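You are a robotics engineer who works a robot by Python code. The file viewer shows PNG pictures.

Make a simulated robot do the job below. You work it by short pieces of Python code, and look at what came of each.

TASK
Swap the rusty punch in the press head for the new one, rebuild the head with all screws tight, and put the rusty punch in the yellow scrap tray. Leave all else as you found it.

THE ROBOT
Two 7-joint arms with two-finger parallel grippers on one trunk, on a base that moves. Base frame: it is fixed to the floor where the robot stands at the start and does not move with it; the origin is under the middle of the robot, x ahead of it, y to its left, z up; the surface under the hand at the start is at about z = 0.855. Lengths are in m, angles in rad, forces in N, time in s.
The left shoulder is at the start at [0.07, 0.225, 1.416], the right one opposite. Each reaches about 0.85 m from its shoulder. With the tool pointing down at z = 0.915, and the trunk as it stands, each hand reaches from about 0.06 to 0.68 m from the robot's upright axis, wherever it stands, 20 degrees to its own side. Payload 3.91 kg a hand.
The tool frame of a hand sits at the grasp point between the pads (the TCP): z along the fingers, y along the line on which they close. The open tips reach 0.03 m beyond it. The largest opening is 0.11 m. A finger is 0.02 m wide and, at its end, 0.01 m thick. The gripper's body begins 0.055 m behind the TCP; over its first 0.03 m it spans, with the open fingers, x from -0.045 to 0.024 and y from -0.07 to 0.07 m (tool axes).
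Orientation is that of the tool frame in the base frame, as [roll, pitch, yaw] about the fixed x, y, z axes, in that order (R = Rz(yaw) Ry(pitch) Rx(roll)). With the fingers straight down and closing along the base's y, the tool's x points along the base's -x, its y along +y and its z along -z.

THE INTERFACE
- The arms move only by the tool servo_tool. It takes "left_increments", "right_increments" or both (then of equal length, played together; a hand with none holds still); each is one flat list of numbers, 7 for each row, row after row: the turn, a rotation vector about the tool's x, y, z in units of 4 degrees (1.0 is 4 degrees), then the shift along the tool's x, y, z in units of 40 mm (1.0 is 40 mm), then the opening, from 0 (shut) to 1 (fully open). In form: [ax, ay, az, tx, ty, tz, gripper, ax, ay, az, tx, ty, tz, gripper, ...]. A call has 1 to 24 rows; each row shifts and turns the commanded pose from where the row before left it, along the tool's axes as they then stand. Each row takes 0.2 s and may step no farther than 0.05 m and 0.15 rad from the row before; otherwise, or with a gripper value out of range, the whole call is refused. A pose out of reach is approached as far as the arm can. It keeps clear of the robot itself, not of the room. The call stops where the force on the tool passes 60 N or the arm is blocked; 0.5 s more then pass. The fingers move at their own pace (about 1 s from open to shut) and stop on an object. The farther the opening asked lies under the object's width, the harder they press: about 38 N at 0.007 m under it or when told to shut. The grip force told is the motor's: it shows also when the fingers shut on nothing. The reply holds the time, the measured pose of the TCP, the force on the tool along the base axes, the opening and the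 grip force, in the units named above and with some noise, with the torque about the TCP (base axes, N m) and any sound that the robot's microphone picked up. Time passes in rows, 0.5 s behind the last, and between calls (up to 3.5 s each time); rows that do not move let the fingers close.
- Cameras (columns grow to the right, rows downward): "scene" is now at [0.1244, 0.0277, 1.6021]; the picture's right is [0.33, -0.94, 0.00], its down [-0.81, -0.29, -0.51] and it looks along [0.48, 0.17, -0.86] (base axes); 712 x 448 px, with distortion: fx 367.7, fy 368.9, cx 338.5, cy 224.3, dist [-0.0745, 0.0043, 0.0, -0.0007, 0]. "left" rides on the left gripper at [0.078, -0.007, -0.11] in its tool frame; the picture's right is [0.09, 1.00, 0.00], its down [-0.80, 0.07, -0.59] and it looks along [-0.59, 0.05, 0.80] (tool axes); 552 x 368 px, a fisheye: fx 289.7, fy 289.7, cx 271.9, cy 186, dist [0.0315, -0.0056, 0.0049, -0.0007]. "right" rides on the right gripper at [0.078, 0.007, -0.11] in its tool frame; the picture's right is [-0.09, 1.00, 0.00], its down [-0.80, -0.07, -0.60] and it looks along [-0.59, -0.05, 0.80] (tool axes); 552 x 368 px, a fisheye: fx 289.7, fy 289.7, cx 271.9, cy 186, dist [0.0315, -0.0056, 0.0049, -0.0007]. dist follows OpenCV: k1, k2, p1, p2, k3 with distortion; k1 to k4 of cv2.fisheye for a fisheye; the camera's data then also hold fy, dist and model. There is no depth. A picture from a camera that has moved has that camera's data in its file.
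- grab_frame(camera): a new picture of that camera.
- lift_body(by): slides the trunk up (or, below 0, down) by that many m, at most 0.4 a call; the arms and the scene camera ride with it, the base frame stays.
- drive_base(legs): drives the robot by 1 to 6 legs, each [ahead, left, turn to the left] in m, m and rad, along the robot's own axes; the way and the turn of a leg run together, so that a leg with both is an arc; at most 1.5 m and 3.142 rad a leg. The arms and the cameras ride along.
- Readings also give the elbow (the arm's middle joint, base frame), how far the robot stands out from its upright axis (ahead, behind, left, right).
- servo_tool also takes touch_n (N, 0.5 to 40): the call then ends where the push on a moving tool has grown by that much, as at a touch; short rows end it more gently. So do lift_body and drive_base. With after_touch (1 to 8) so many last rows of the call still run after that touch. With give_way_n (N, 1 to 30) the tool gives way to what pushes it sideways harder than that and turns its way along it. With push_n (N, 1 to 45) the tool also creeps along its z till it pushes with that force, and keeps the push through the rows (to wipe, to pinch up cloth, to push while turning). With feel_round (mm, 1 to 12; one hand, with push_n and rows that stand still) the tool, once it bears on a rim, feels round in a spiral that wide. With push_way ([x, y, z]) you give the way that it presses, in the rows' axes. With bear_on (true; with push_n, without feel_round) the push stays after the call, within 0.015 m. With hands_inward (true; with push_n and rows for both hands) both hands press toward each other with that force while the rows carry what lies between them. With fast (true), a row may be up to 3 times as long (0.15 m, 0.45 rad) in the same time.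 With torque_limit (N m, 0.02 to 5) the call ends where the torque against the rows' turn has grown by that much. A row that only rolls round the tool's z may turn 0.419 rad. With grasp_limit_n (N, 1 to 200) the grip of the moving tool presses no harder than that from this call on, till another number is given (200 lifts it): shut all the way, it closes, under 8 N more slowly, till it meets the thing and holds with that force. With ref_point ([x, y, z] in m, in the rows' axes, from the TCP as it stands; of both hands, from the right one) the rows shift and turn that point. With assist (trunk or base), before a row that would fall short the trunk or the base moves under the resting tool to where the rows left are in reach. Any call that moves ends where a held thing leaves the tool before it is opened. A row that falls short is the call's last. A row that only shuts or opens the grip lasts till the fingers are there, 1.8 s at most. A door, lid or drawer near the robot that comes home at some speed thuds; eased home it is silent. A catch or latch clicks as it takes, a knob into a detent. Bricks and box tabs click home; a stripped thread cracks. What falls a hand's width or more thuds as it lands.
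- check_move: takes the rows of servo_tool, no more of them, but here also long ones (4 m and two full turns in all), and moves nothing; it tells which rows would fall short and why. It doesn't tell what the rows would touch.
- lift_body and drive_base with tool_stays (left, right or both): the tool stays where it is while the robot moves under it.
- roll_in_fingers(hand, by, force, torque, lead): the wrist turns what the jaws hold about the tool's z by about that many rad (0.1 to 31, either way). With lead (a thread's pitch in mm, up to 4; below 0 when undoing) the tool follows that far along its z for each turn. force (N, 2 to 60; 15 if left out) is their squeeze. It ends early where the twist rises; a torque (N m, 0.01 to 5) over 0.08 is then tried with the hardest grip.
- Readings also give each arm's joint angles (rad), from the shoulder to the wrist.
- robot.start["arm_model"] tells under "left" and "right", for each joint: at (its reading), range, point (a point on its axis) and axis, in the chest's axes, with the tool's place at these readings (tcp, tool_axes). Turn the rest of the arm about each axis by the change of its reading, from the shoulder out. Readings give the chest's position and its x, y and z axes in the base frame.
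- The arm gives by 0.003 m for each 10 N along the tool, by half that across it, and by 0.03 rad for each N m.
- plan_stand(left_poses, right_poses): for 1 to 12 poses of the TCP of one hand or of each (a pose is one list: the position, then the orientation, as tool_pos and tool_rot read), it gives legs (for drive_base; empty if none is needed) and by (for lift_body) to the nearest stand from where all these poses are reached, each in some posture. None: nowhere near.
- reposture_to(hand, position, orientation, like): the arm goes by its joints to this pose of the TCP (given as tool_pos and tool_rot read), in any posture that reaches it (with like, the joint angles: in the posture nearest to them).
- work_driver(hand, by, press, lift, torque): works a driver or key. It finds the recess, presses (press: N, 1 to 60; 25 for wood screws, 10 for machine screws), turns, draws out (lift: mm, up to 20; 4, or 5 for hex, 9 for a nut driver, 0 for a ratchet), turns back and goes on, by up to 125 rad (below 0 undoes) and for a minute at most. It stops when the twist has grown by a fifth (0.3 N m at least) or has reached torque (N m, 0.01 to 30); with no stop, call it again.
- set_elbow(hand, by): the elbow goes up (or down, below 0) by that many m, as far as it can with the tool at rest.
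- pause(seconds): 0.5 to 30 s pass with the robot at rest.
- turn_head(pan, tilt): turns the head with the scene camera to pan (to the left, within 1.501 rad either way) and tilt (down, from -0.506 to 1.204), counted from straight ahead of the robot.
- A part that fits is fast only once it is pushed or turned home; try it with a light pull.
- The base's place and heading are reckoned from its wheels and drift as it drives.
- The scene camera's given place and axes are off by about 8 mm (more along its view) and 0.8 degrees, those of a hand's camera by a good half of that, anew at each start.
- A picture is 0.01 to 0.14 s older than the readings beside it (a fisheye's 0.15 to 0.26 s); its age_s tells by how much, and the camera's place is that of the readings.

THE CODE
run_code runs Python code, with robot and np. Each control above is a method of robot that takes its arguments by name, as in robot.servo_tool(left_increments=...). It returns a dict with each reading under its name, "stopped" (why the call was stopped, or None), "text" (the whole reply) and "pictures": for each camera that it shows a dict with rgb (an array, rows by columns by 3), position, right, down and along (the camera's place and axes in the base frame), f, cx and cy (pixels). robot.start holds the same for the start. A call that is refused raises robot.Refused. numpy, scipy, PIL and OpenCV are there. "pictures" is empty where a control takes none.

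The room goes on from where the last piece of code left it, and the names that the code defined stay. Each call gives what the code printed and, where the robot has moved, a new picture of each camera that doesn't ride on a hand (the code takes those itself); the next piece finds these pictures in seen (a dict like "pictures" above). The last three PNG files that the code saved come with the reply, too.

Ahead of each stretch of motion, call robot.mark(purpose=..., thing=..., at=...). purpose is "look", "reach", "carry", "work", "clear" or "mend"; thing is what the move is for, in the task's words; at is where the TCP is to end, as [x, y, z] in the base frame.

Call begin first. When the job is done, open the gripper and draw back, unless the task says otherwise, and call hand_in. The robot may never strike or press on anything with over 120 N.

Request:
begin()

```text
The code runs in /workdir/runs/start0.
time_s: 0.0
left_tool_pos: [0.4545, 0.4095, 1.0698]
left_tool_rot: [-3.14, -0.001, 3.141]
left_force: [-1.0, 0.7, -0.1]
left_wrist_torque: [0.0, 0.02, 0.02]
left_opening: 0.1101
left_gripper_force: 0.1
left_joint angles: [1.138, 1.216, -1.274, 1.595, -1.461, -0.15, 1.92]
left_elbow: [0.1832, 0.5005, 1.3694]
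right_tool_pos: [0.4437, -0.0001, 1.0735]
right_tool_rot: [-3.14, -0.001, 3.141]
right_force: [0.3, 0.2, 1.0]
right_wrist_torque: [-0.01, 0.0, -0.04]
right_opening: 0.1101
right_gripper_force: 0.0
right_joint angles: [0.215, -0.148, -0.504, 1.745, -0.058, -2.002, 0.576]
right_elbow: [0.1501, -0.1716, 1.1293]
trunk travel left (down, up): [-0.911, 0.029]
robot x, y, heading: [0.0015, 0.0039, 0.001]
stands out: [0.509, 0.265, 0.569, 0.284]
chest position: [0.0057, 0.0034, 1.4167]
chest axes: [[1.0, 0.0, -0.0035], [0.0, 1.0, -0.0021], [0.0035, 0.0021, 1.0]]
head pan, tilt: [0.34, 1.033]
at 0 s; pictures: scene
```

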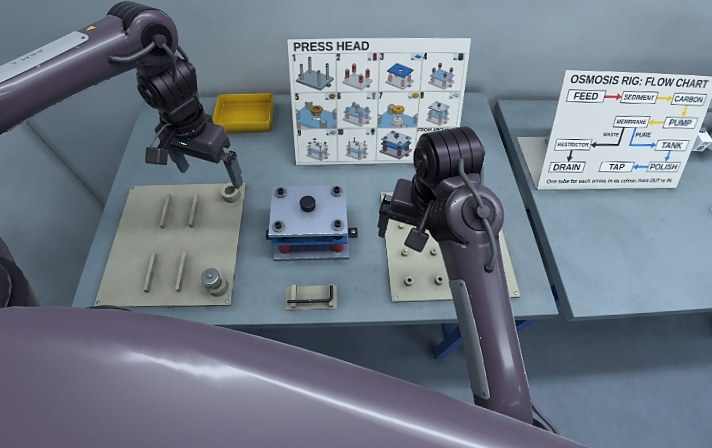

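```python
import numpy as np, cv2, json
from PIL import Image
print(robot.start.keys())
print(robot.start['arm_model'])
def save(name, rgb, s=1, box=None):
    im = rgb
    if box: im = rgb[box[1]:box[3], box[0]:box[2]]
    if s!=1: im = cv2.resize(im,None,fx=s,fy=s,interpolation=cv2.INTER_CUBIC)
    Image.fromarray(im).save(name)
P={}
for c in ['scene','left','right']:
    r=robot.grab_frame(camera=c)
    P[c]=r['pictures'][c]
    print(c,{k:v for k,v in P[c].items() if k!='rgb'})
save('a.png',P['scene']['rgb'],6,(280,30,480,175))
save('l.png',P['left']['rgb'],2)
save('r.png',P['right']['rgb'],2)
```

```text
dict_keys(['stopped', 'text', 'time_s', 'left_tool_pos', 'left_tool_rot', 'left_force', 'left_wrist_torque', 'left_opening', 'left_gripper_force', 'left_joint angles', 'left_elbow', 'right_tool_pos', 'right_tool_rot', 'right_force', 'right_wrist_torque', 'right_opening', 'right_gripper_force', 'right_joint angles', 'right_elbow', 'trunk travel left (down, up)', 'robot x, y, heading', 'stands out', 'chest position', 'chest axes', 'head pan, tilt', 'pictures', 'arm_model'])
{'left': {'at': [1.13795, 1.21615, -1.27461, 1.59575, -1.46014, -0.15062, 1.92039], 'range': [[-1.15192, 2.96706], [-0.40143, 2.56563], [-2.56563, 2.56563], [0.03491, 2.51327], [-1.46608, 1.46608], [-2.00713, 2.00713], [-3.00197, 3.00197]], 'point': [[0.065, 0.152, 0.0007], [0.065, 0.222, 0.0009], [0.0935, 0.3064, -0.0119], [0.1785, 0.4968, -0.0441], [0.45, 0.4141, -0.0769], [0.4466, 0.4038, -0.1511], [0.4469, 0.404, -0.2061]], 'axis': [[0.0, -1.0, -0.0021], [0.4162, -0.0019, 0.9093], [-0.3158, -0.938, 0.1426], [-0.1492, -0.0993, -0.9838], [-0.3391, -0.9295, 0.1453], [-0.9396, 0.3421, -0.0043], [-0.0057, -0.003, 1.0]], 'slides': [False, False, False, False, False, False, False], 'tcp': [0.4477, 0.4044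, -0.3411], 'tool_axes': [[-1.0, -0.0004, -0.0057], [-0.0004, 1.0, 0.003], [0.0057, 0.003, -1.0]]}, 'right': {'at': [0.21398, -0.14835, -0.50405, 1.74515, -0.05777, -2.00154, 0.57544], 'range': [[-1.15192, 2.96706], [-0.40143, 2.56563], [-2.56563, 2.56563], [0.03491, 2.51327], [-1.46608, 1.46608], [-2.00713, 2.00713], [-3.00197, 3.00197]], 'point': [[0.065, -0.158, 0.0001], [0.065, -0.228, -0.0001], [0.0842, -0.2145, -0.0869], [0.1459, -0.1735, -0.2845], [0.3781, -0.0424, -0.182], [0.4351, -0.0054, -0.1502], [0.4354, -0.0052, -0.2052]], 'axis': [[0.0, -1.0, -0.0021], [-0.9764, 0.0004, -0.2157], [0.2134, 0.1498, -0.9654], [0.4995, -0.866, -0.0239], [0.3558, 0.2303, -0.9058], [0.5443, -0.8389, 0.0005], [0.006, 0.0033, -1.0]], 'slides': [False, False, False, False, False, False, False], 'tcp': [0.4362, -0.0048, -0.3402], 'tool_axes': [[-1.0, 0.0, -0.006], [0.0, 1.0, 0.0033], [0.006, 0.0033, -1.0]]}}
scene {'position': array([0.1244, 0.0277, 1.6021]), 'right': array([ 3.338e-01, -9.427e-01,  8.000e-04]), 'down': array([-0.8113, -0.2877, -0.5089]), 'along': array([ 0.4799,  0.1692, -0.8608]), 'f': 367.7, 'cx': 338.5, 'cy': 224.3, 'fy': 368.9, 'dist': array([-0.0745,  0.0043,  0.    , -0.0007,  0.    ]), 'model': 'radial', 'age_s': 0.019}
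left {'position': array([0.3784, 0.4011, 1.1791]), 'right': array([-0.0882,  0.9961, -0.0017]), 'down': array([0.801 , 0.072 , 0.5943]), 'along': array([ 0.592 ,  0.0511, -0.8043]), 'f': 289.7, 'cx': 271.9, 'cy': 186.0, 'fy': 289.7, 'dist': array([ 0.0315, -0.0056,  0.0049, -0.0007]), 'model': 'fisheye', 'age_s': 0.196}
right {'position': array([0.3661, 0.0068, 1.1818]), 'right': array([ 0.0878,  0.9961, -0.0016]), 'down': array([ 0.8022, -0.0698,  0.593 ]), 'along': array([ 0.5906, -0.0534, -0.8052]), 'f': 289.7, 'cx': 271.9, 'cy': 186.0, 'fy': 289.7, 'dist': array([ 0.0315, -0.0056,  0.0049, -0.0007]), 'model': 'fisheye', 'age_s': 0.226}
at 0 s; pictures: a.png, l.png, r.png
```

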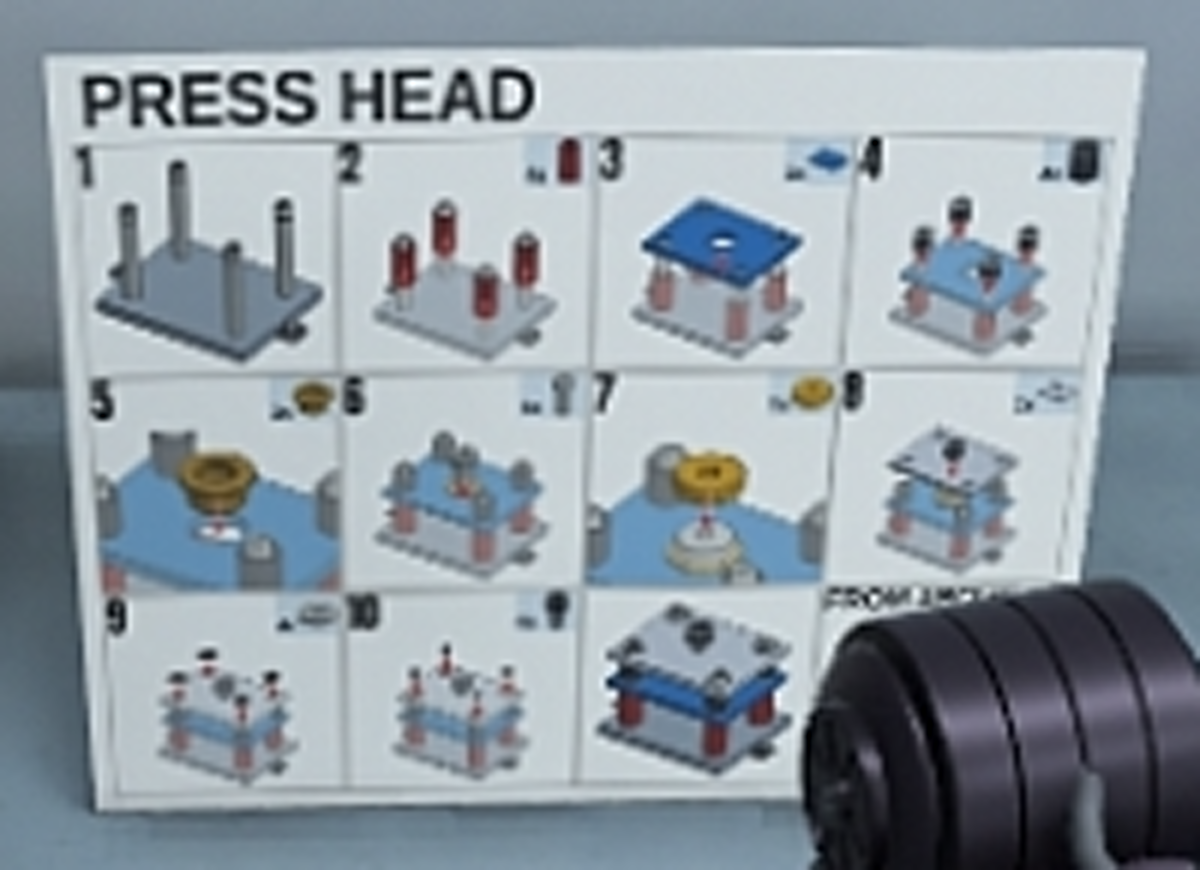

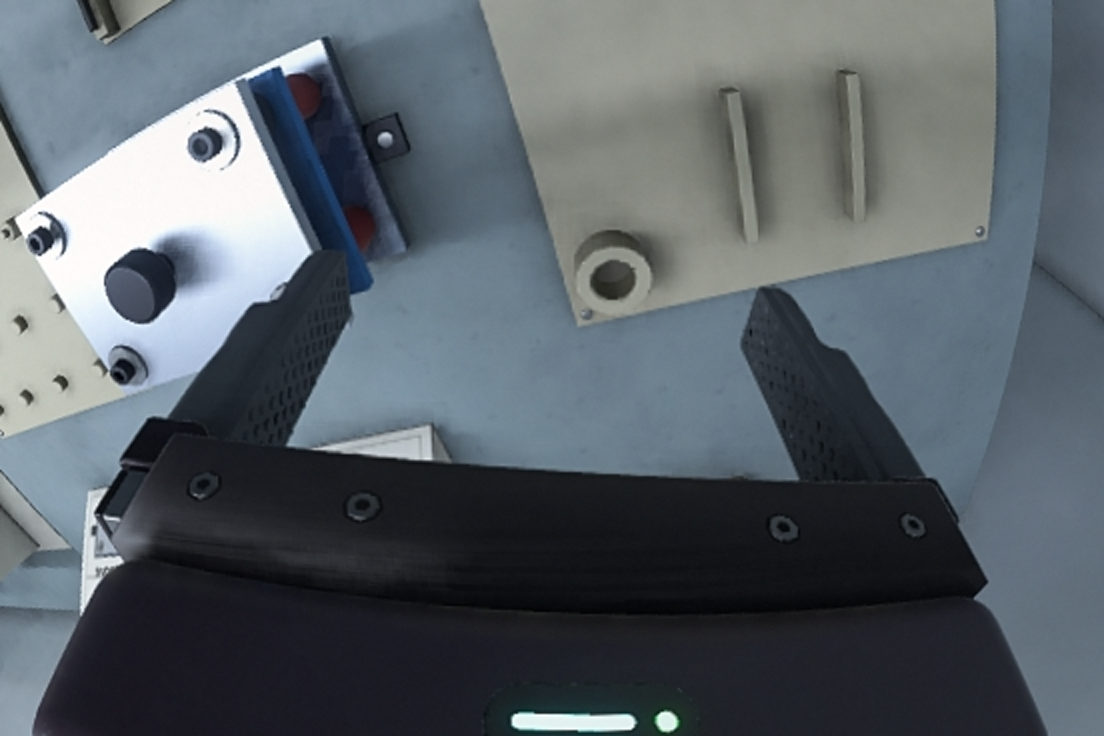

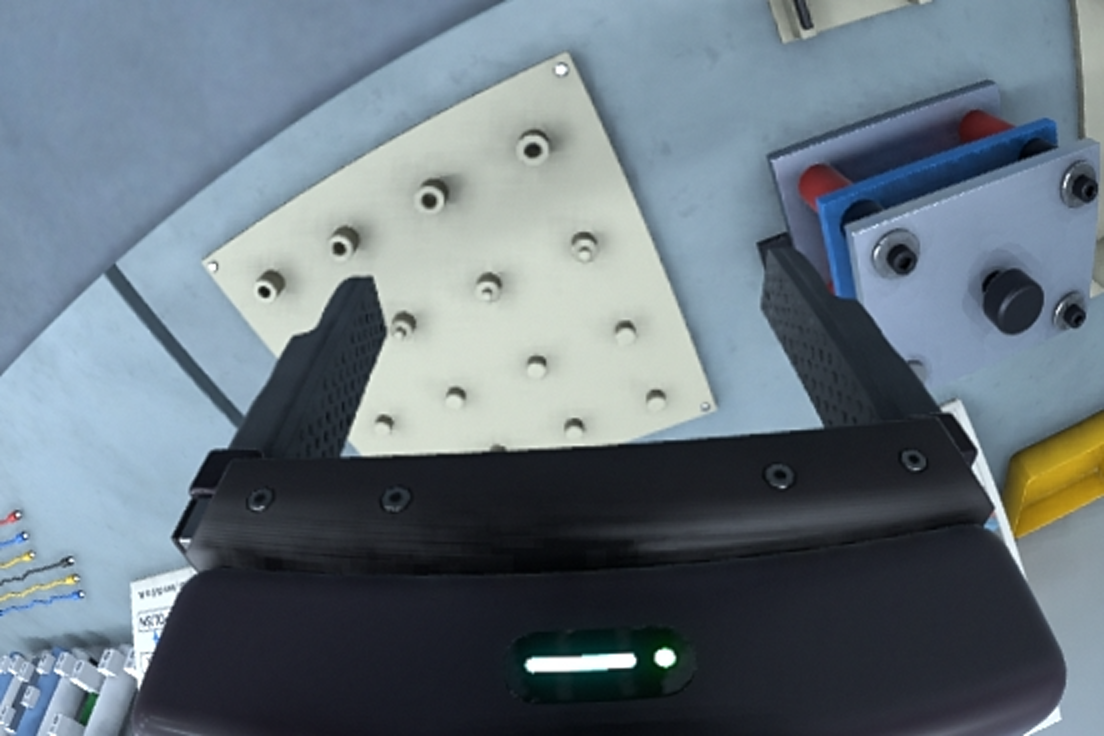

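```python
def stack(cam,n=8):
    ims=[];
    for i in range(n):
        p=robot.grab_frame(camera=cam)['pictures'][cam]
        ims.append(p['rgb'].astype(np.float32))
    p=dict(p); p['rgb']=np.clip(np.mean(ims,0),0,255).astype(np.uint8)
    return p
S0=stack('scene',8)
save('a.png',S0['rgb'],7,(240,170,400,320))
save('b.png',S0['rgb'],6,(85,160,260,320))
save('c.png',S0['rgb'],8,(285,45,470,170))
```

```text
at 0 s; pictures: a.png, b.png, c.png
```

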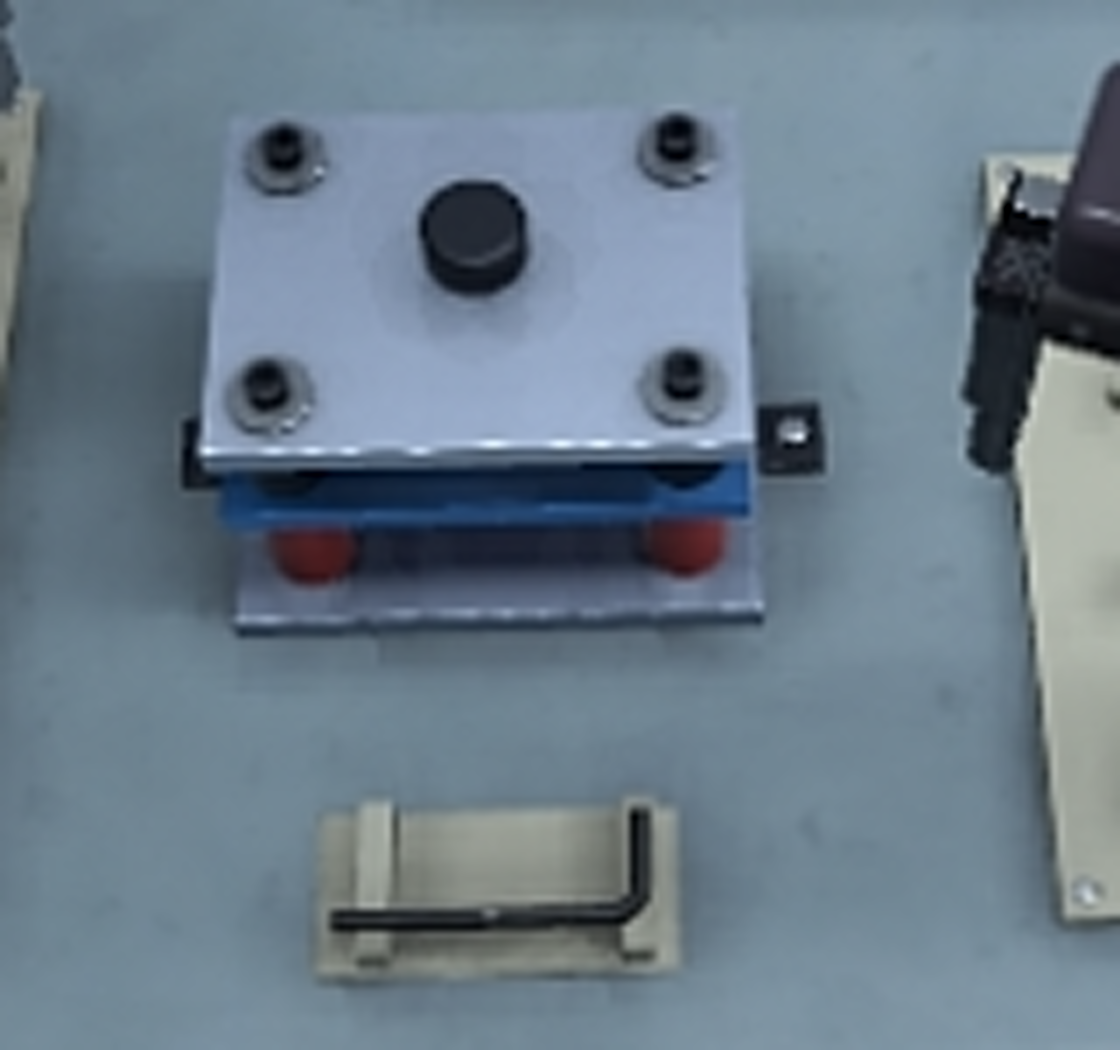

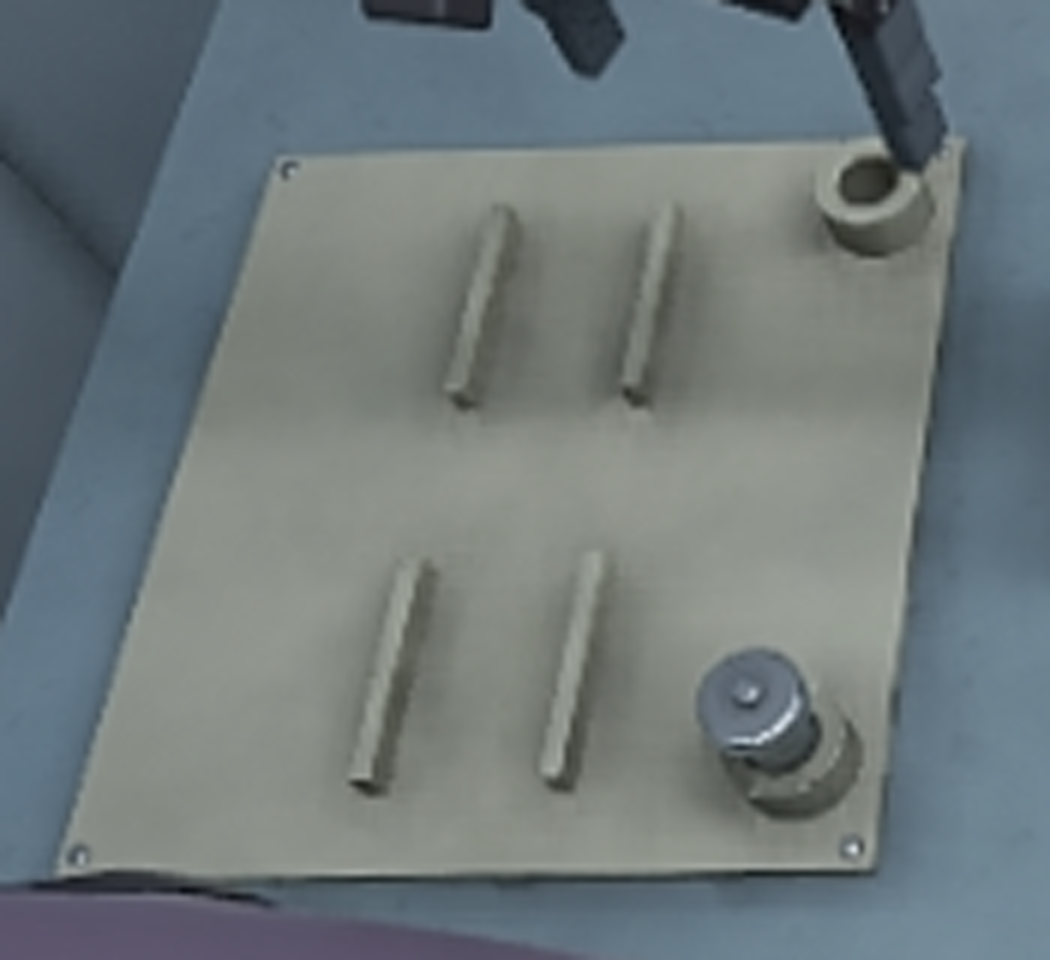

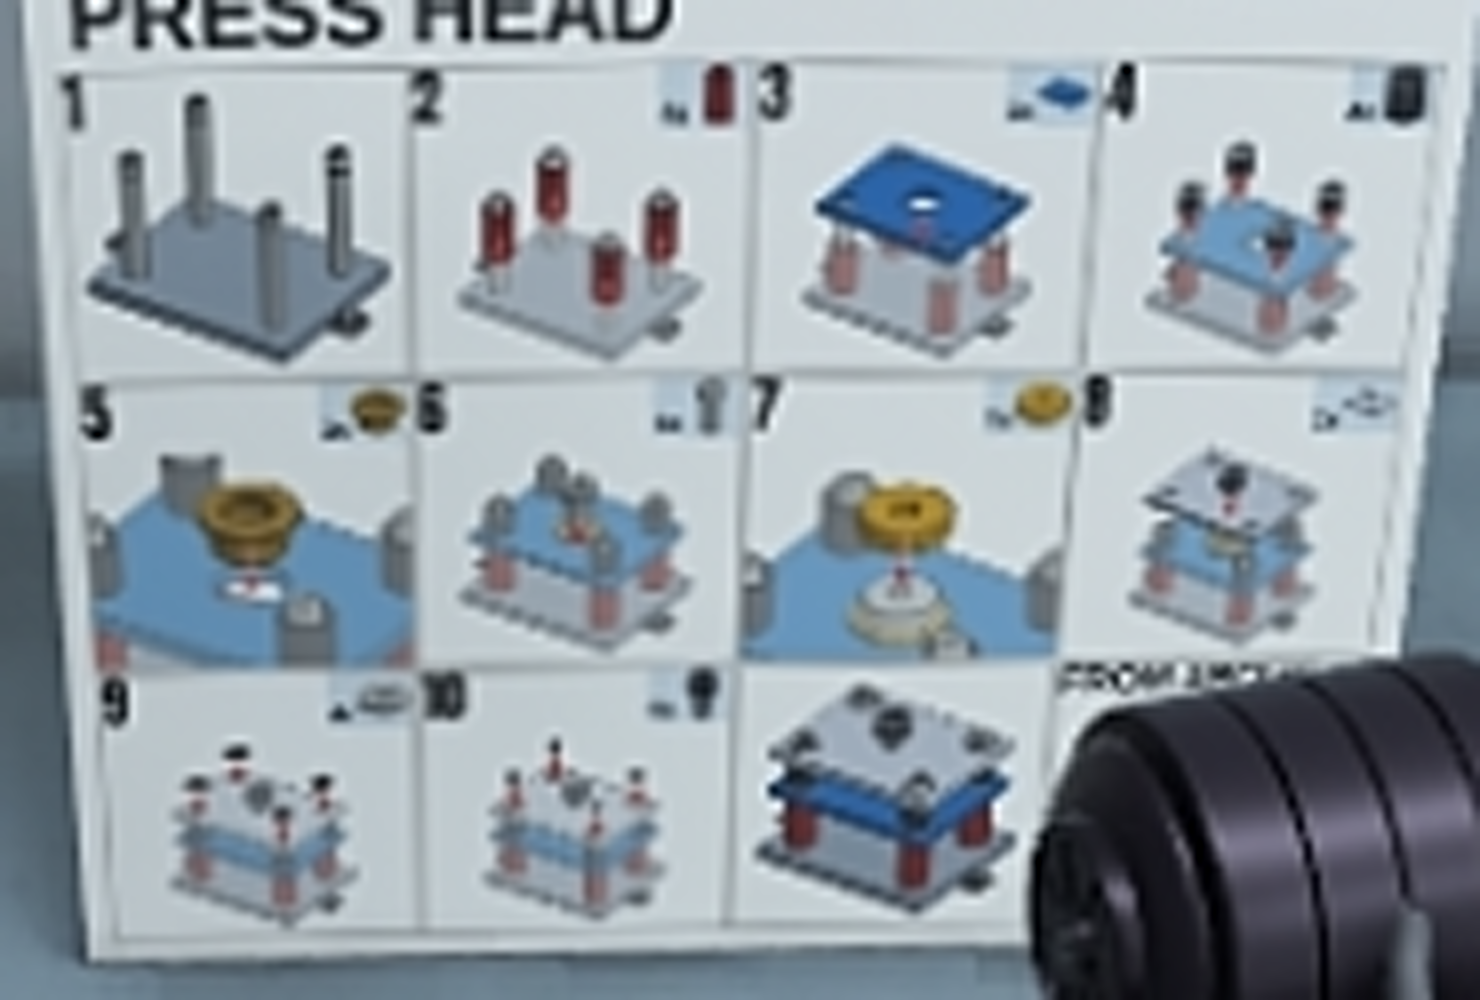

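```python
import time, pickle
from scipy.spatial.transform import Rotation as Rot
from scipy.optimize import least_squares
np.set_printoptions(precision=4,suppress=True,linewidth=160)
def camR(p):
    M=np.array([p['right'],p['down'],p['along']]).T
    u,s,vt=np.linalg.svd(M); return u@vt
def proj_c(p,Xc):
    Xc=np.atleast_2d(Xc); d=p['dist']
    if p['model']=='fisheye':
        r=np.hypot(Xc[:,0],Xc[:,1]); th=np.arctan2(r,Xc[:,2])
        td=th*(1+d[0]*th**2+d[1]*th**4+d[2]*th**6+d[3]*th**8)
        s=td/np.maximum(r,1e-12); x=Xc[:,0]*s; y=Xc[:,1]*s
    else:
        a=Xc[:,0]/Xc[:,2]; b=Xc[:,1]/Xc[:,2]; r2=a*a+b*b
        k=1+d[0]*r2+d[1]*r2**2+d[4]*r2**3
        x=a*k+2*d[2]*a*b+d[3]*(r2+2*a*a); y=b*k+d[2]*(r2+2*b*b)+2*d[3]*a*b
    return np.c_[p['f']*x+p['cx'],p['fy']*y+p['cy']]
def ray_c(p,uv):
    uv=np.atleast_2d(np.array(uv,float)); K=np.array([[p['f'],0,p['cx']],[0,p['fy'],p['cy']],[0,0,1]]); d=p['dist']
    if p['model']=='fisheye':
        x=(uv[:,0]-p['cx'])/p['f']; y=(uv[:,1]-p['cy'])/p['fy']; td=np.hypot(x,y); th=td.copy()
        for i in range(20): th=td/(1+d[0]*th**2+d[1]*th**4+d[2]*th**6+d[3]*th**8)
        s=np.sin(th)/np.maximum(td,1e-12); return np.c_[x*s,y*s,np.cos(th)]
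    n=cv2.undistortPoints(uv.reshape(-1,1,2),K,np.array(d)).reshape(-1,2); v=np.c_[n,np.ones(len(n))]
    return v/np.linalg.norm(v,axis=1)[:,None]
CAL={'left':np.zeros(6),'right':np.zeros(6),'scene':np.zeros(6)}
def pose(p,cal=None):
    c=CAL[p['cam']] if cal is None else cal
    R=camR(p); return np.array(p['position'])+R@c[3:], R@Rot.from_rotvec(c[:3]).as_matrix()
def proj(p,X,cal=None):
    o,R=pose(p,cal); return proj_c(p,(np.atleast_2d(X)-o)@R)
def ray(p,uv):
    o,R=pose(p); return o, ray_c(p,uv)@R.T
def onz(p,uv,z):
    o,d=ray(p,uv); t=(z-o[2])/d[:,2]; return (o+d*t[:,None]).squeeze()
def tri(obs):
    A=np.zeros((3,3)); b=np.zeros(3)
    for p,uv in obs:
        o,d=ray(p,uv); d=d[0]; M=np.eye(3)-np.outer(d,d); A+=M; b+=M@o
    X=np.linalg.solve(A,b); return X,[ (proj(p,X)[0]-uv).round(1) for p,uv in obs]
PIC={}
def snap(cam,name=None,n=4):
    ims=[];ps=[];rs=[]
    for i in range(n):
        r=robot.grab_frame(camera=cam); p=r['pictures'][cam]
        ims.append(p['rgb'].astype(np.float32)); ps.append(p); rs.append(r)
    p=dict(p); p['rgb']=np.clip(np.mean(ims,0)+.5,0,255).astype(np.uint8); p['cam']=cam
    for k in ['position','right','down','along']: p[k]=np.mean([q[k] for q in ps],0)
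    p['rd']=[{k:v for k,v in r.items() if k!='pictures'} for r in rs]
    if name: PIC[name]=p
    return p
S0=snap('scene','S0',8); L0=snap('left','L0',8); R0=snap('right','R0',8)
print(L0['rd'][0]); print([q.get('left_tool_pos') for q in L0['rd']])
def view(name,p,s=2,box=None,pts=None,grid=True,gamma=1.0):
    im=p['rgb']
    if gamma!=1: im=(255*(im/255.)**gamma).astype(np.uint8)
    if box is None: box=(0,0,im.shape[1],im.shape[0])
    box=[int(b) for b in box]; box=[max(box[0],0),max(box[1],0),min(box[2],im.shape[1]),min(box[3],im.shape[0])]
    im=cv2.resize(im[box[1]:box[3],box[0]:box[2]],None,fx=s,fy=s,interpolation=cv2.INTER_CUBIC).copy()
    f=lambda u,v:(int(round((u-box[0]+.5)*s-.5)),int(round((v-box[1]+.5)*s-.5)))
    if grid:
        st=10 if s>=5 else (20 if s>=3 else 50)
        for u in range((box[0]//st+1)*st,box[2],st):
            x=f(u,0)[0]; cv2.line(im,(x,0),(x,8),(255,255,0),1); cv2.putText(im,str(u),(x-12,20),0,.4,(255,255,0),1)
        for v in range((box[1]//st+1)*st,box[3],st):
            y=f(0,v)[1]; cv2.line(im,(0,y),(8,y),(255,255,0),1); cv2.putText(im,str(v),(10,y+4),0,.4,(255,255,0),1)
    if pts is not None:
        for u,v in np.atleast_2d(pts): cv2.circle(im,f(u,v),1,(255,0,0),-1)
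    if name: Image.fromarray(im).save(name)
    return im
def px(x,y,s,box=(0,0)): return np.array([box[0]+(x+.5)/s-.5,box[1]+(y+.5)/s-.5])
sa=lambda x,y:px(x,y,7,(240,170)); sb=lambda x,y:px(x,y,6,(85,160)); h2=lambda x,y:px(x,y,2)
OB={'sNL':[('S0',sa(265,380)),('L0',h2(203,146)),('R0',h2(1085,187))],
'sNR':[('S0',sa(683,370)),('L0',h2(38,243)),('R0',h2(902,261))],
'sFR':[('S0',sa(678,133)),('L0',h2(121,372))],
'sFL':[('S0',sa(283,143)),('R0',h2(1075,317))],
'knob':[('S0',sa(473,226)),('L0',h2(132,289)),('R0',h2(1016,305))],
'mLFL':[('S0',sb(289,168)),('L0',h2(980,232))],
'ring':[('S0',sb(868,182)),('L0',h2(613,279))],
'mRNL':[('S0',sa(1086,890)),('R0',h2(561,69))],
}
for k,v in OB.items(): print(k,*tri([(PIC[n],uv) for n,uv in v]))
for nm,uv,z in [('keytip',sa(332,920),.875),('keybend',sa(640,912),.875),('keyshort',sa(640,808),.875),('edge',(311,324),.855),('newp',sb(748,692),.93),('tray',(243,112),.87)]:
    print(nm,onz(S0,uv,z))
view('l.png',L0,6,(0,0,220,200)); view('r.png',R0,6,(370,0,552,200)); view('a.png',R0,5,(90,15,370,240))
```

```text
{'stopped': None, 'text': 'taken', 'taken': ''}
[None, None, None, None, None, None, None, None]
sNL [0.4345 0.2682 0.9688] [array([-0.7,  1.2]), array([-0.8,  1.1]), array([-0.2,  1.9])]
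sNR [0.476  0.157  0.9705] [array([-1.1,  1.3]), array([-0.6,  0.8]), array([-1.1,  2.7])]
sFR [0.5561 0.1851 0.969 ] [array([-0.2,  1. ]), array([0.1, 2. ])]
sFL [0.5118 0.2964 0.9699] [array([-0.4,  1.1]), array([-0. ,  2.2])]
knob [0.4935 0.2262 0.984 ] [array([-0.5,  1.6]), array([-0.1,  1. ]), array([0. , 2.5])]
mLFL [0.4614 0.6986 0.8705] [array([-0.7, -0.7]), array([-1.4, -1.1])]
ring [0.5308 0.4545 0.8761] [array([-0.1,  0.3]), array([-0.2,  0.7])]
mRNL [0.3994 0.0075 0.892 ] [array([-1.7, -0.9]), array([-4. , -0.4])]
keytip [0.3225 0.2094 0.875 ]
keybend [0.3552 0.1251 0.875 ]
keyshort [0.3856 0.1362 0.875 ]
edge [0.2996 0.1487 0.855 ]
newp [0.304  0.3624 0.93  ]
tray [0.7919 0.5531 0.87  ]
at 0 s; pictures: l.png, r.png, a.png
```

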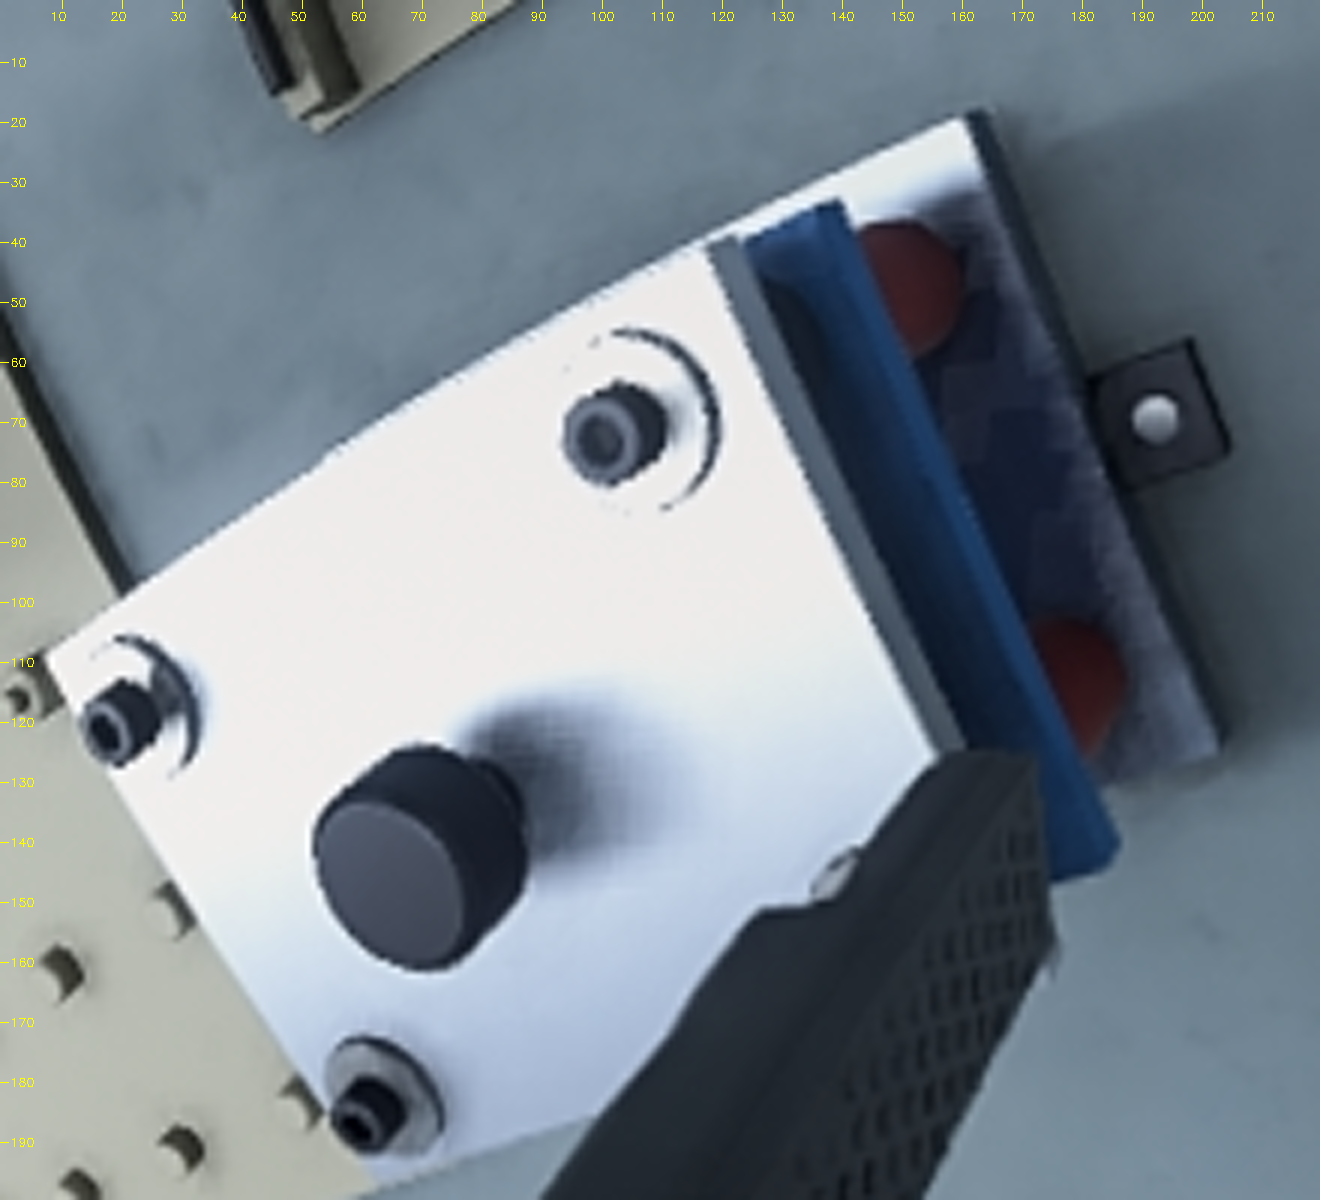

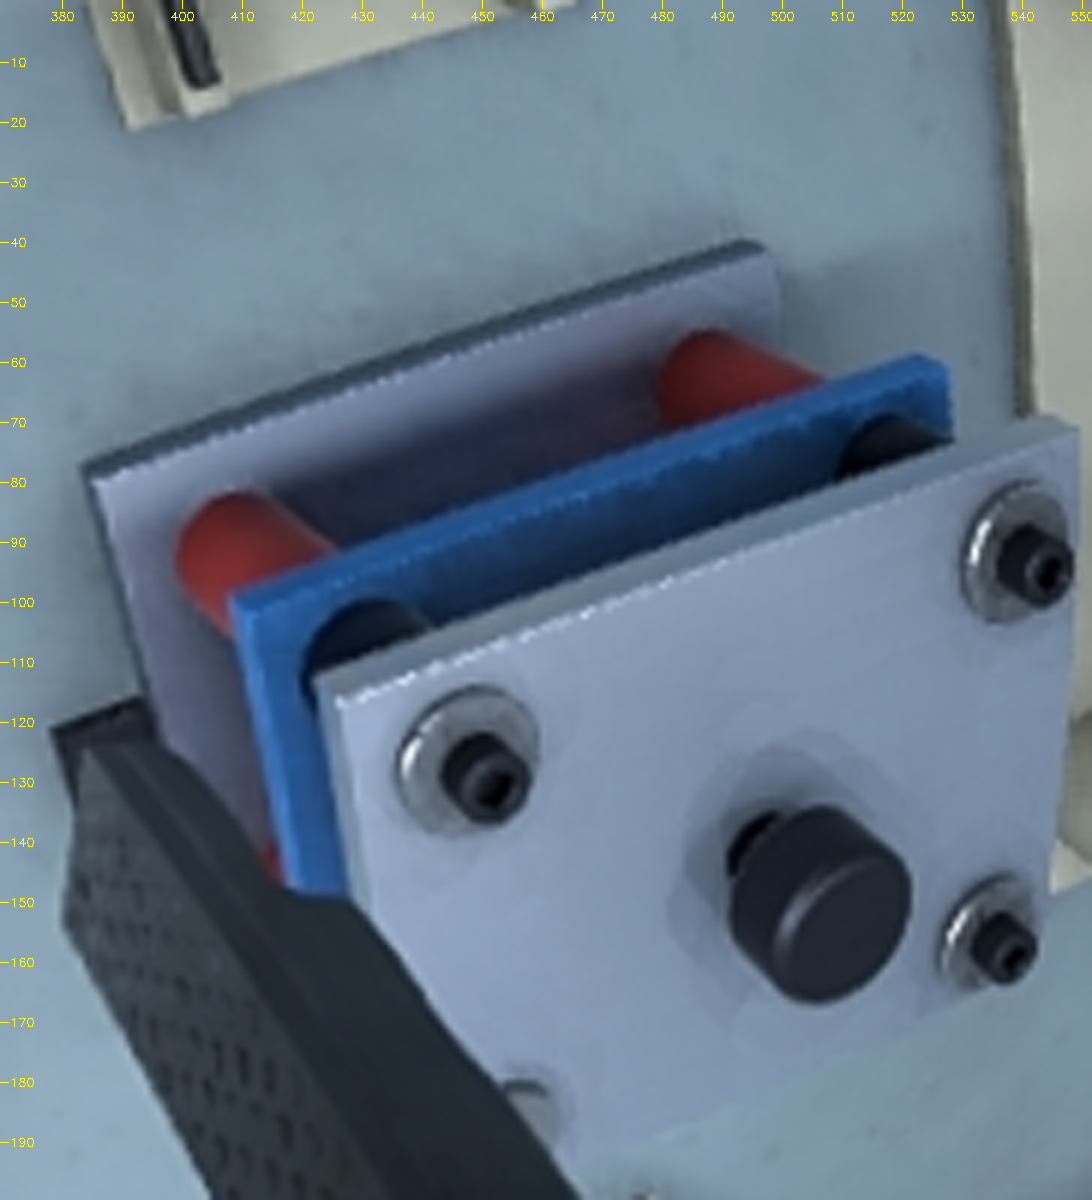

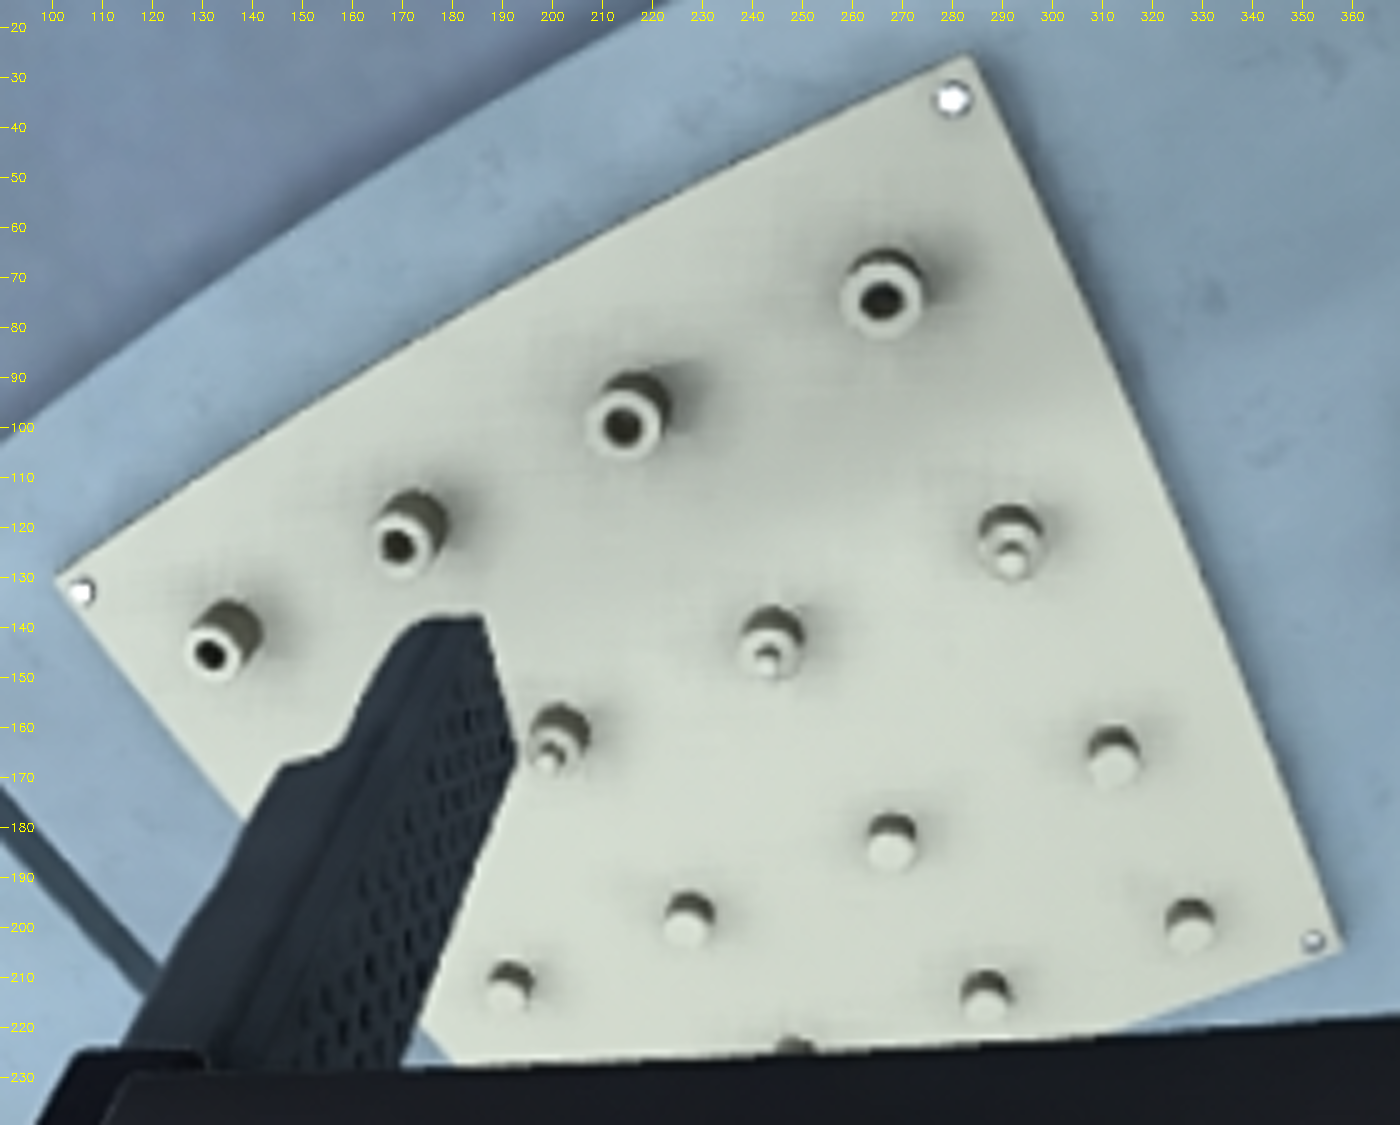

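```python
TH=np.radians(20.0)
U=np.array([np.cos(TH),np.sin(TH),0]); V=np.array([-np.sin(TH),np.cos(TH),0]); Z=np.array([0,0,1.])
def T(u,v,z): return u*U+v*V+z*Z
def toT(X): X=np.array(X); return np.stack([X@U,X@V,X@Z],-1)
r5=lambda x,y:px(x,y,5,(90,15))
for nm,p,uv,z in [('sock1',R0,r5(882,300),.877),('sock2',R0,r5(624,426),.877),('sock3',R0,r5(398,545),.877),('sock4',R0,r5(210,654),.877),
  ('wp1',R0,r5(1011,563),.875),('peg31',R0,r5(1113,763),.868),('peg41',R0,r5(1190,930),.868),
  ('keytip',S0,sa(332,920),.875),('keybend',S0,sa(640,912),.875),('keyshort',S0,sa(640,808),.875),('edge',S0,(311,324),.855),('newp',S0,sb(748,692),.92),('tray',S0,(243,112),.87),
  ('railNa',S0,sb(412,565),.87),('railNb',S0,sb(365,775),.87),('railNc',S0,sb(594,555),.87),('railNd',S0,sb(555,772),.87),
  ('railFa',S0,sb(500,210),.87),('railFb',S0,sb(458,388),.87),('railFc',S0,sb(667,205),.87),('railFd',S0,sb(633,385),.87),('ring',S0,sb(868,182),.876)]:
    print(nm,toT(onz(p,uv,z)))
for k,v in OB.items(): print(k,toT(tri([(PIC[n],uv) for n,uv in v])[0]))
def Rdown(a):  # tool down, yaw a (deg) from the bench-normal pose, CCW positive
    return Rot.from_euler('z',TH+np.radians(a)).as_matrix()@np.diag([-1.,1,-1])
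def eul(R): return Rot.from_matrix(R).as_euler('xyz')
def P6(X,R): return [float(x) for x in list(X)+list(eul(R))]
scr=[T(.5,.103,.99),T(.5,-.016,.99),T(.585,.103,.99),T(.585,-.016,.99)]
# plan A: left holds key; right does all else
A_l=[P6(s+.04*U+.03*Z,Rdown(0)) for s in scr]
A_r=[P6(s,Rdown(20)) for s in scr]+[P6(T(.42,-.33,.91),Rdown(0)),P6(T(.42,.35,.92),Rdown(45)),P6(T(.41,.237,.92),Rdown(45)),P6(T(.41,.237,1.03),Rdown(45)),P6(T(.66,.245,.92),Rdown(45)),P6(T(.38,.05,.9),Rdown(90))]
print('A',robot.plan_stand(left_poses=A_l,right_poses=A_r))
B_r=A_l
B_l=[P6(s,Rdown(-20)) for s in scr]+[P6(T(.42,-.33,.91),Rdown(-45)),P6(T(.42,.35,.92),Rdown(0)),P6(T(.41,.237,.92),Rdown(0)),P6(T(.41,.237,1.03),Rdown(0)),P6(T(.66,.245,.92),Rdown(0)),P6(T(.38,.05,.9),Rdown(-90))]
print('B',robot.plan_stand(left_poses=B_l,right_poses=B_r))
```

```text
sock1 [ 0.4146 -0.1581  0.877 ]
sock2 [ 0.4152 -0.2218  0.877 ]
sock3 [ 0.4153 -0.2855  0.877 ]
sock4 [ 0.4157 -0.3493  0.877 ]
wp1 [ 0.484  -0.1582  0.875 ]
peg31 [ 0.5502 -0.1571  0.868 ]
peg41 [ 0.612  -0.1565  0.868 ]
keytip [0.3747 0.0865 0.875 ]
keybend [ 0.3766 -0.0039  0.875 ]
keyshort [ 0.4089 -0.0039  0.875 ]
edge [0.3324 0.0373 0.855 ]
newp [0.4138 0.2404 0.92  ]
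tray [0.9334 0.2489 0.87  ]
railNa [0.4859 0.3962 0.87  ]
railNb [0.4029 0.3934 0.87  ]
railNc [0.4899 0.3269 0.87  ]
railNd [0.4044 0.3239 0.87  ]
railFa [0.6476 0.3994 0.87  ]
railFb [0.5627 0.3966 0.87  ]
railFc [0.6491 0.3295 0.87  ]
railFd [0.5635 0.3265 0.87  ]
ring [0.6551 0.2453 0.876 ]
sNL [0.5    0.1034 0.9688]
sNR [ 0.501  -0.0153  0.9705]
sFR [ 0.5858 -0.0163  0.969 ]
sFL [0.5823 0.1035 0.9699]
knob [0.5411 0.0438 0.984 ]
mLFL [0.6725 0.4987 0.8705]
ring [0.6542 0.2455 0.8761]
mRNL [ 0.3779 -0.1295  0.892 ]
A {'stopped': None, 'text': 'legs: None\nby: None', 'legs': None, 'by': None, 'pictures': {}}
B {'stopped': None, 'text': 'legs: None\nby: None', 'legs': None, 'by': None, 'pictures': {}}
at 0 s; pictures: scene
```

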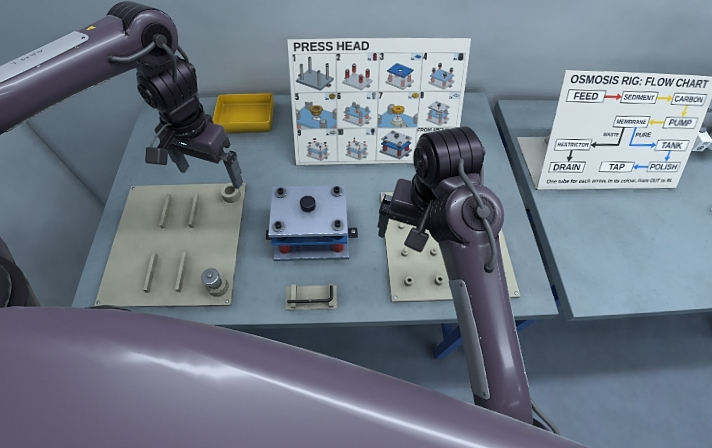

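```python
AM=robot.start['arm_model']
def rotm(ax,a):
    K=np.array([[0,-ax[2],ax[1]],[ax[2],0,-ax[0]],[-ax[1],ax[0],0]]); return np.eye(3)+np.sin(a)*K+(1-np.cos(a))*K@K
MOD={}
for h in ['left','right']:
    m=AM[h]; ax=np.array(m['axis']); ax/=np.linalg.norm(ax,axis=1)[:,None]
    Rt=np.array(m['tool_axes']).T; u,s,vt=np.linalg.svd(Rt)
    MOD[h]=dict(at=np.array(m['at']),ax=ax,pt=np.array(m['point']),tcp=np.array(m['tcp']),R=u@vt,rng=np.array(m['range']))
def fk(h,q,full=False):
    m=MOD[h]; R=np.eye(3); t=np.zeros(3); A=[];Pn=[]
    for i in range(7):
        A.append(R@m['ax'][i]); Pn.append(R@m['pt'][i]+t)
        Ri=rotm(m['ax'][i],q[i]-m['at'][i]); t=R@(m['pt'][i]-Ri@m['pt'][i])+t; R=R@Ri
    X=R@m['tcp']+t; Rt=R@m['R']
    if full: return X,Rt,np.array(A),np.array(Pn)
    return X,Rt
def ik(h,X,R,q0,it=60,marg=0.05):
    m=MOD[h]; q=np.array(q0,float); lo=m['rng'][:,0]+marg; hi=m['rng'][:,1]-marg; q=np.clip(q,lo,hi)
    for k in range(it):
        x,r,A,Pn=fk(h,q,True); e=np.r_[X-x,0.2*Rot.from_matrix(R@r.T).as_rotvec()]
        if np.linalg.norm(e)<2e-4: break
        J=np.r_[np.cross(A,x-Pn).T,0.2*A.T]
        free=np.ones(7,bool)
        for _ in range(3):
            Jf=J*free; dq=Jf.T@np.linalg.solve(Jf@Jf.T+1e-4*np.eye(6),e)
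            bad=((q<=lo+1e-6)&(dq<0))|((q>=hi-1e-6)&(dq>0))
            if not bad.any(): break
            free&=~bad
        dq*=min(1,0.3/max(np.abs(dq).max(),1e-9)); q=np.clip(q+dq,lo,hi)
    return q,np.linalg.norm(e)
for h in MOD:
    x,r,A,Pn=fk(h,np.zeros(7),True); print(h,'zero',x,'\n',r,'\n',A,'\n',Pn)
# reach map for left, chest frame
qL=MOD['left']['at']
Rd=np.diag([-1.,1,-1])
for dz in [-0.50,-0.40,-0.30,-0.2]:
    print('tcp z rel chest',dz,' y:',np.arange(.6,-.45,-.1).round(1))
    for x in [.25,.35,.45,.55,.6,.65,.7]:
        row=''
        for y in np.arange(.6,-.45,-.1):
            q,e=ik('left',np.array([x,y,dz]),Rd,qL); row+=' o ' if e<1e-3 else ' . '
        print(x,row)
```

```text
left zero [ 0.0681  0.2236 -0.8492] 
 [[-1.     -0.      0.0036]
 [-0.      1.      0.0021]
 [-0.0036  0.0021 -1.    ]] 
 [[ 0.     -1.     -0.0021]
 [ 1.      0.      0.0036]
 [-0.0036 -0.002   1.    ]
 [-0.     -1.     -0.002 ]
 [ 1.      0.      0.0036]
 [ 0.0001 -1.     -0.0021]
 [-0.0036 -0.0021  1.    ]] 
 [[ 0.065   0.152   0.0007]
 [ 0.065   0.222   0.0009]
 [ 0.0654  0.2221 -0.0891]
 [ 0.0861  0.2225 -0.2991]
 [ 0.0672  0.2231 -0.5842]
 [ 0.0674  0.2232 -0.6592]
 [ 0.0676  0.2233 -0.7142]]
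right zero [ 0.068  -0.2263 -0.8501] 
 [[-1.      0.0002  0.0034]
 [ 0.0002  1.      0.002 ]
 [-0.0034  0.002  -1.    ]] 
 [[ 0.     -1.     -0.0021]
 [-1.     -0.     -0.0034]
 [ 0.0035  0.0021 -1.    ]
 [-0.     -1.     -0.002 ]
 [-1.      0.0001 -0.0035]
 [-0.0001 -1.     -0.002 ]
 [ 0.0034  0.002  -1.    ]] 
 [[ 0.065  -0.158   0.0001]
 [ 0.065  -0.228  -0.0001]
 [ 0.0653 -0.2278 -0.09  ]
 [ 0.0861 -0.2274 -0.3   ]
 [ 0.0671 -0.2268 -0.5851]
 [ 0.0674 -0.2267 -0.6601]
 [ 0.0676 -0.2265 -0.7151]]
tcp z rel chest -0.5  y: [ 0.6  0.5  0.4  0.3  0.2  0.1  0.  -0.1 -0.2 -0.3 -0.4]
0.25  o  o  o  o  o  o  o  .  o  .  . 
0.35  o  o  o  o  o  o  o  o  .  .  . 
0.45  o  o  o  o  o  o  o  o  .  .  . 
0.55  .  o  o  o  o  o  o  .  .  .  . 
0.6  .  .  o  o  o  o  o  .  .  .  . 
0.65  .  .  .  .  .  .  .  .  .  .  . 
0.7  .  .  .  .  .  .  .  .  .  .  . 
tcp z rel chest -0.4  y: [ 0.6  0.5  0.4  0.3  0.2  0.1  0.  -0.1 -0.2 -0.3 -0.4]
0.25  o  o  o  o  o  .  .  .  .  .  . 
0.35  o  o  o  o  o  o  .  .  .  .  . 
0.45  o  o  o  o  o  o  o  o  .  .  . 
0.55  .  o  o  o  o  o  o  .  .  .  . 
0.6  .  .  o  o  o  o  o  .  .  .  . 
0.65  .  .  .  o  o  .  .  .  .  .  . 
0.7  .  .  .  .  .  .  .  .  .  .  . 
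tcp z rel chest -0.3  y: [ 0.6  0.5  0.4  0.3  0.2  0.1  0.  -0.1 -0.2 -0.3 -0.4]
0.25  o  o  o  .  .  .  .  .  .  .  . 
0.35  o  o  o  o  o  .  .  .  .  .  . 
0.45  o  o  o  o  o  o  o  o  .  .  . 
0.55  .  o  o  o  o  o  o  .  .  .  . 
0.6  .  o  o  o  o  o  o  .  .  .  . 
0.65  .  .  .  o  o  o  .  .  .  .  . 
0.7  .  .  .  .  .  .  .  .  .  .  . 
tcp z rel chest -0.2  y: [ 0.6  0.5  0.4  0.3  0.2  0.1  0.  -0.1 -0.2 -0.3 -0.4]
0.25  o  o  o  .  .  .  .  .  .  .  . 
0.35  o  .  .  o  o  .  .  .  .  .  . 
0.45  .  .  o  o  o  o  .  .  .  .  . 
0.55  .  o  o  o  o  o  o  .  .  .  . 
0.6  .  .  o  o  o  o  o  .  .  .  . 
0.65  .  .  .  o  o  o  .  .  .  .  . 
0.7  .  .  .  .  .  .  .  .  .  .  .
at 0 s; pictures: none, as the robot has not moved
```

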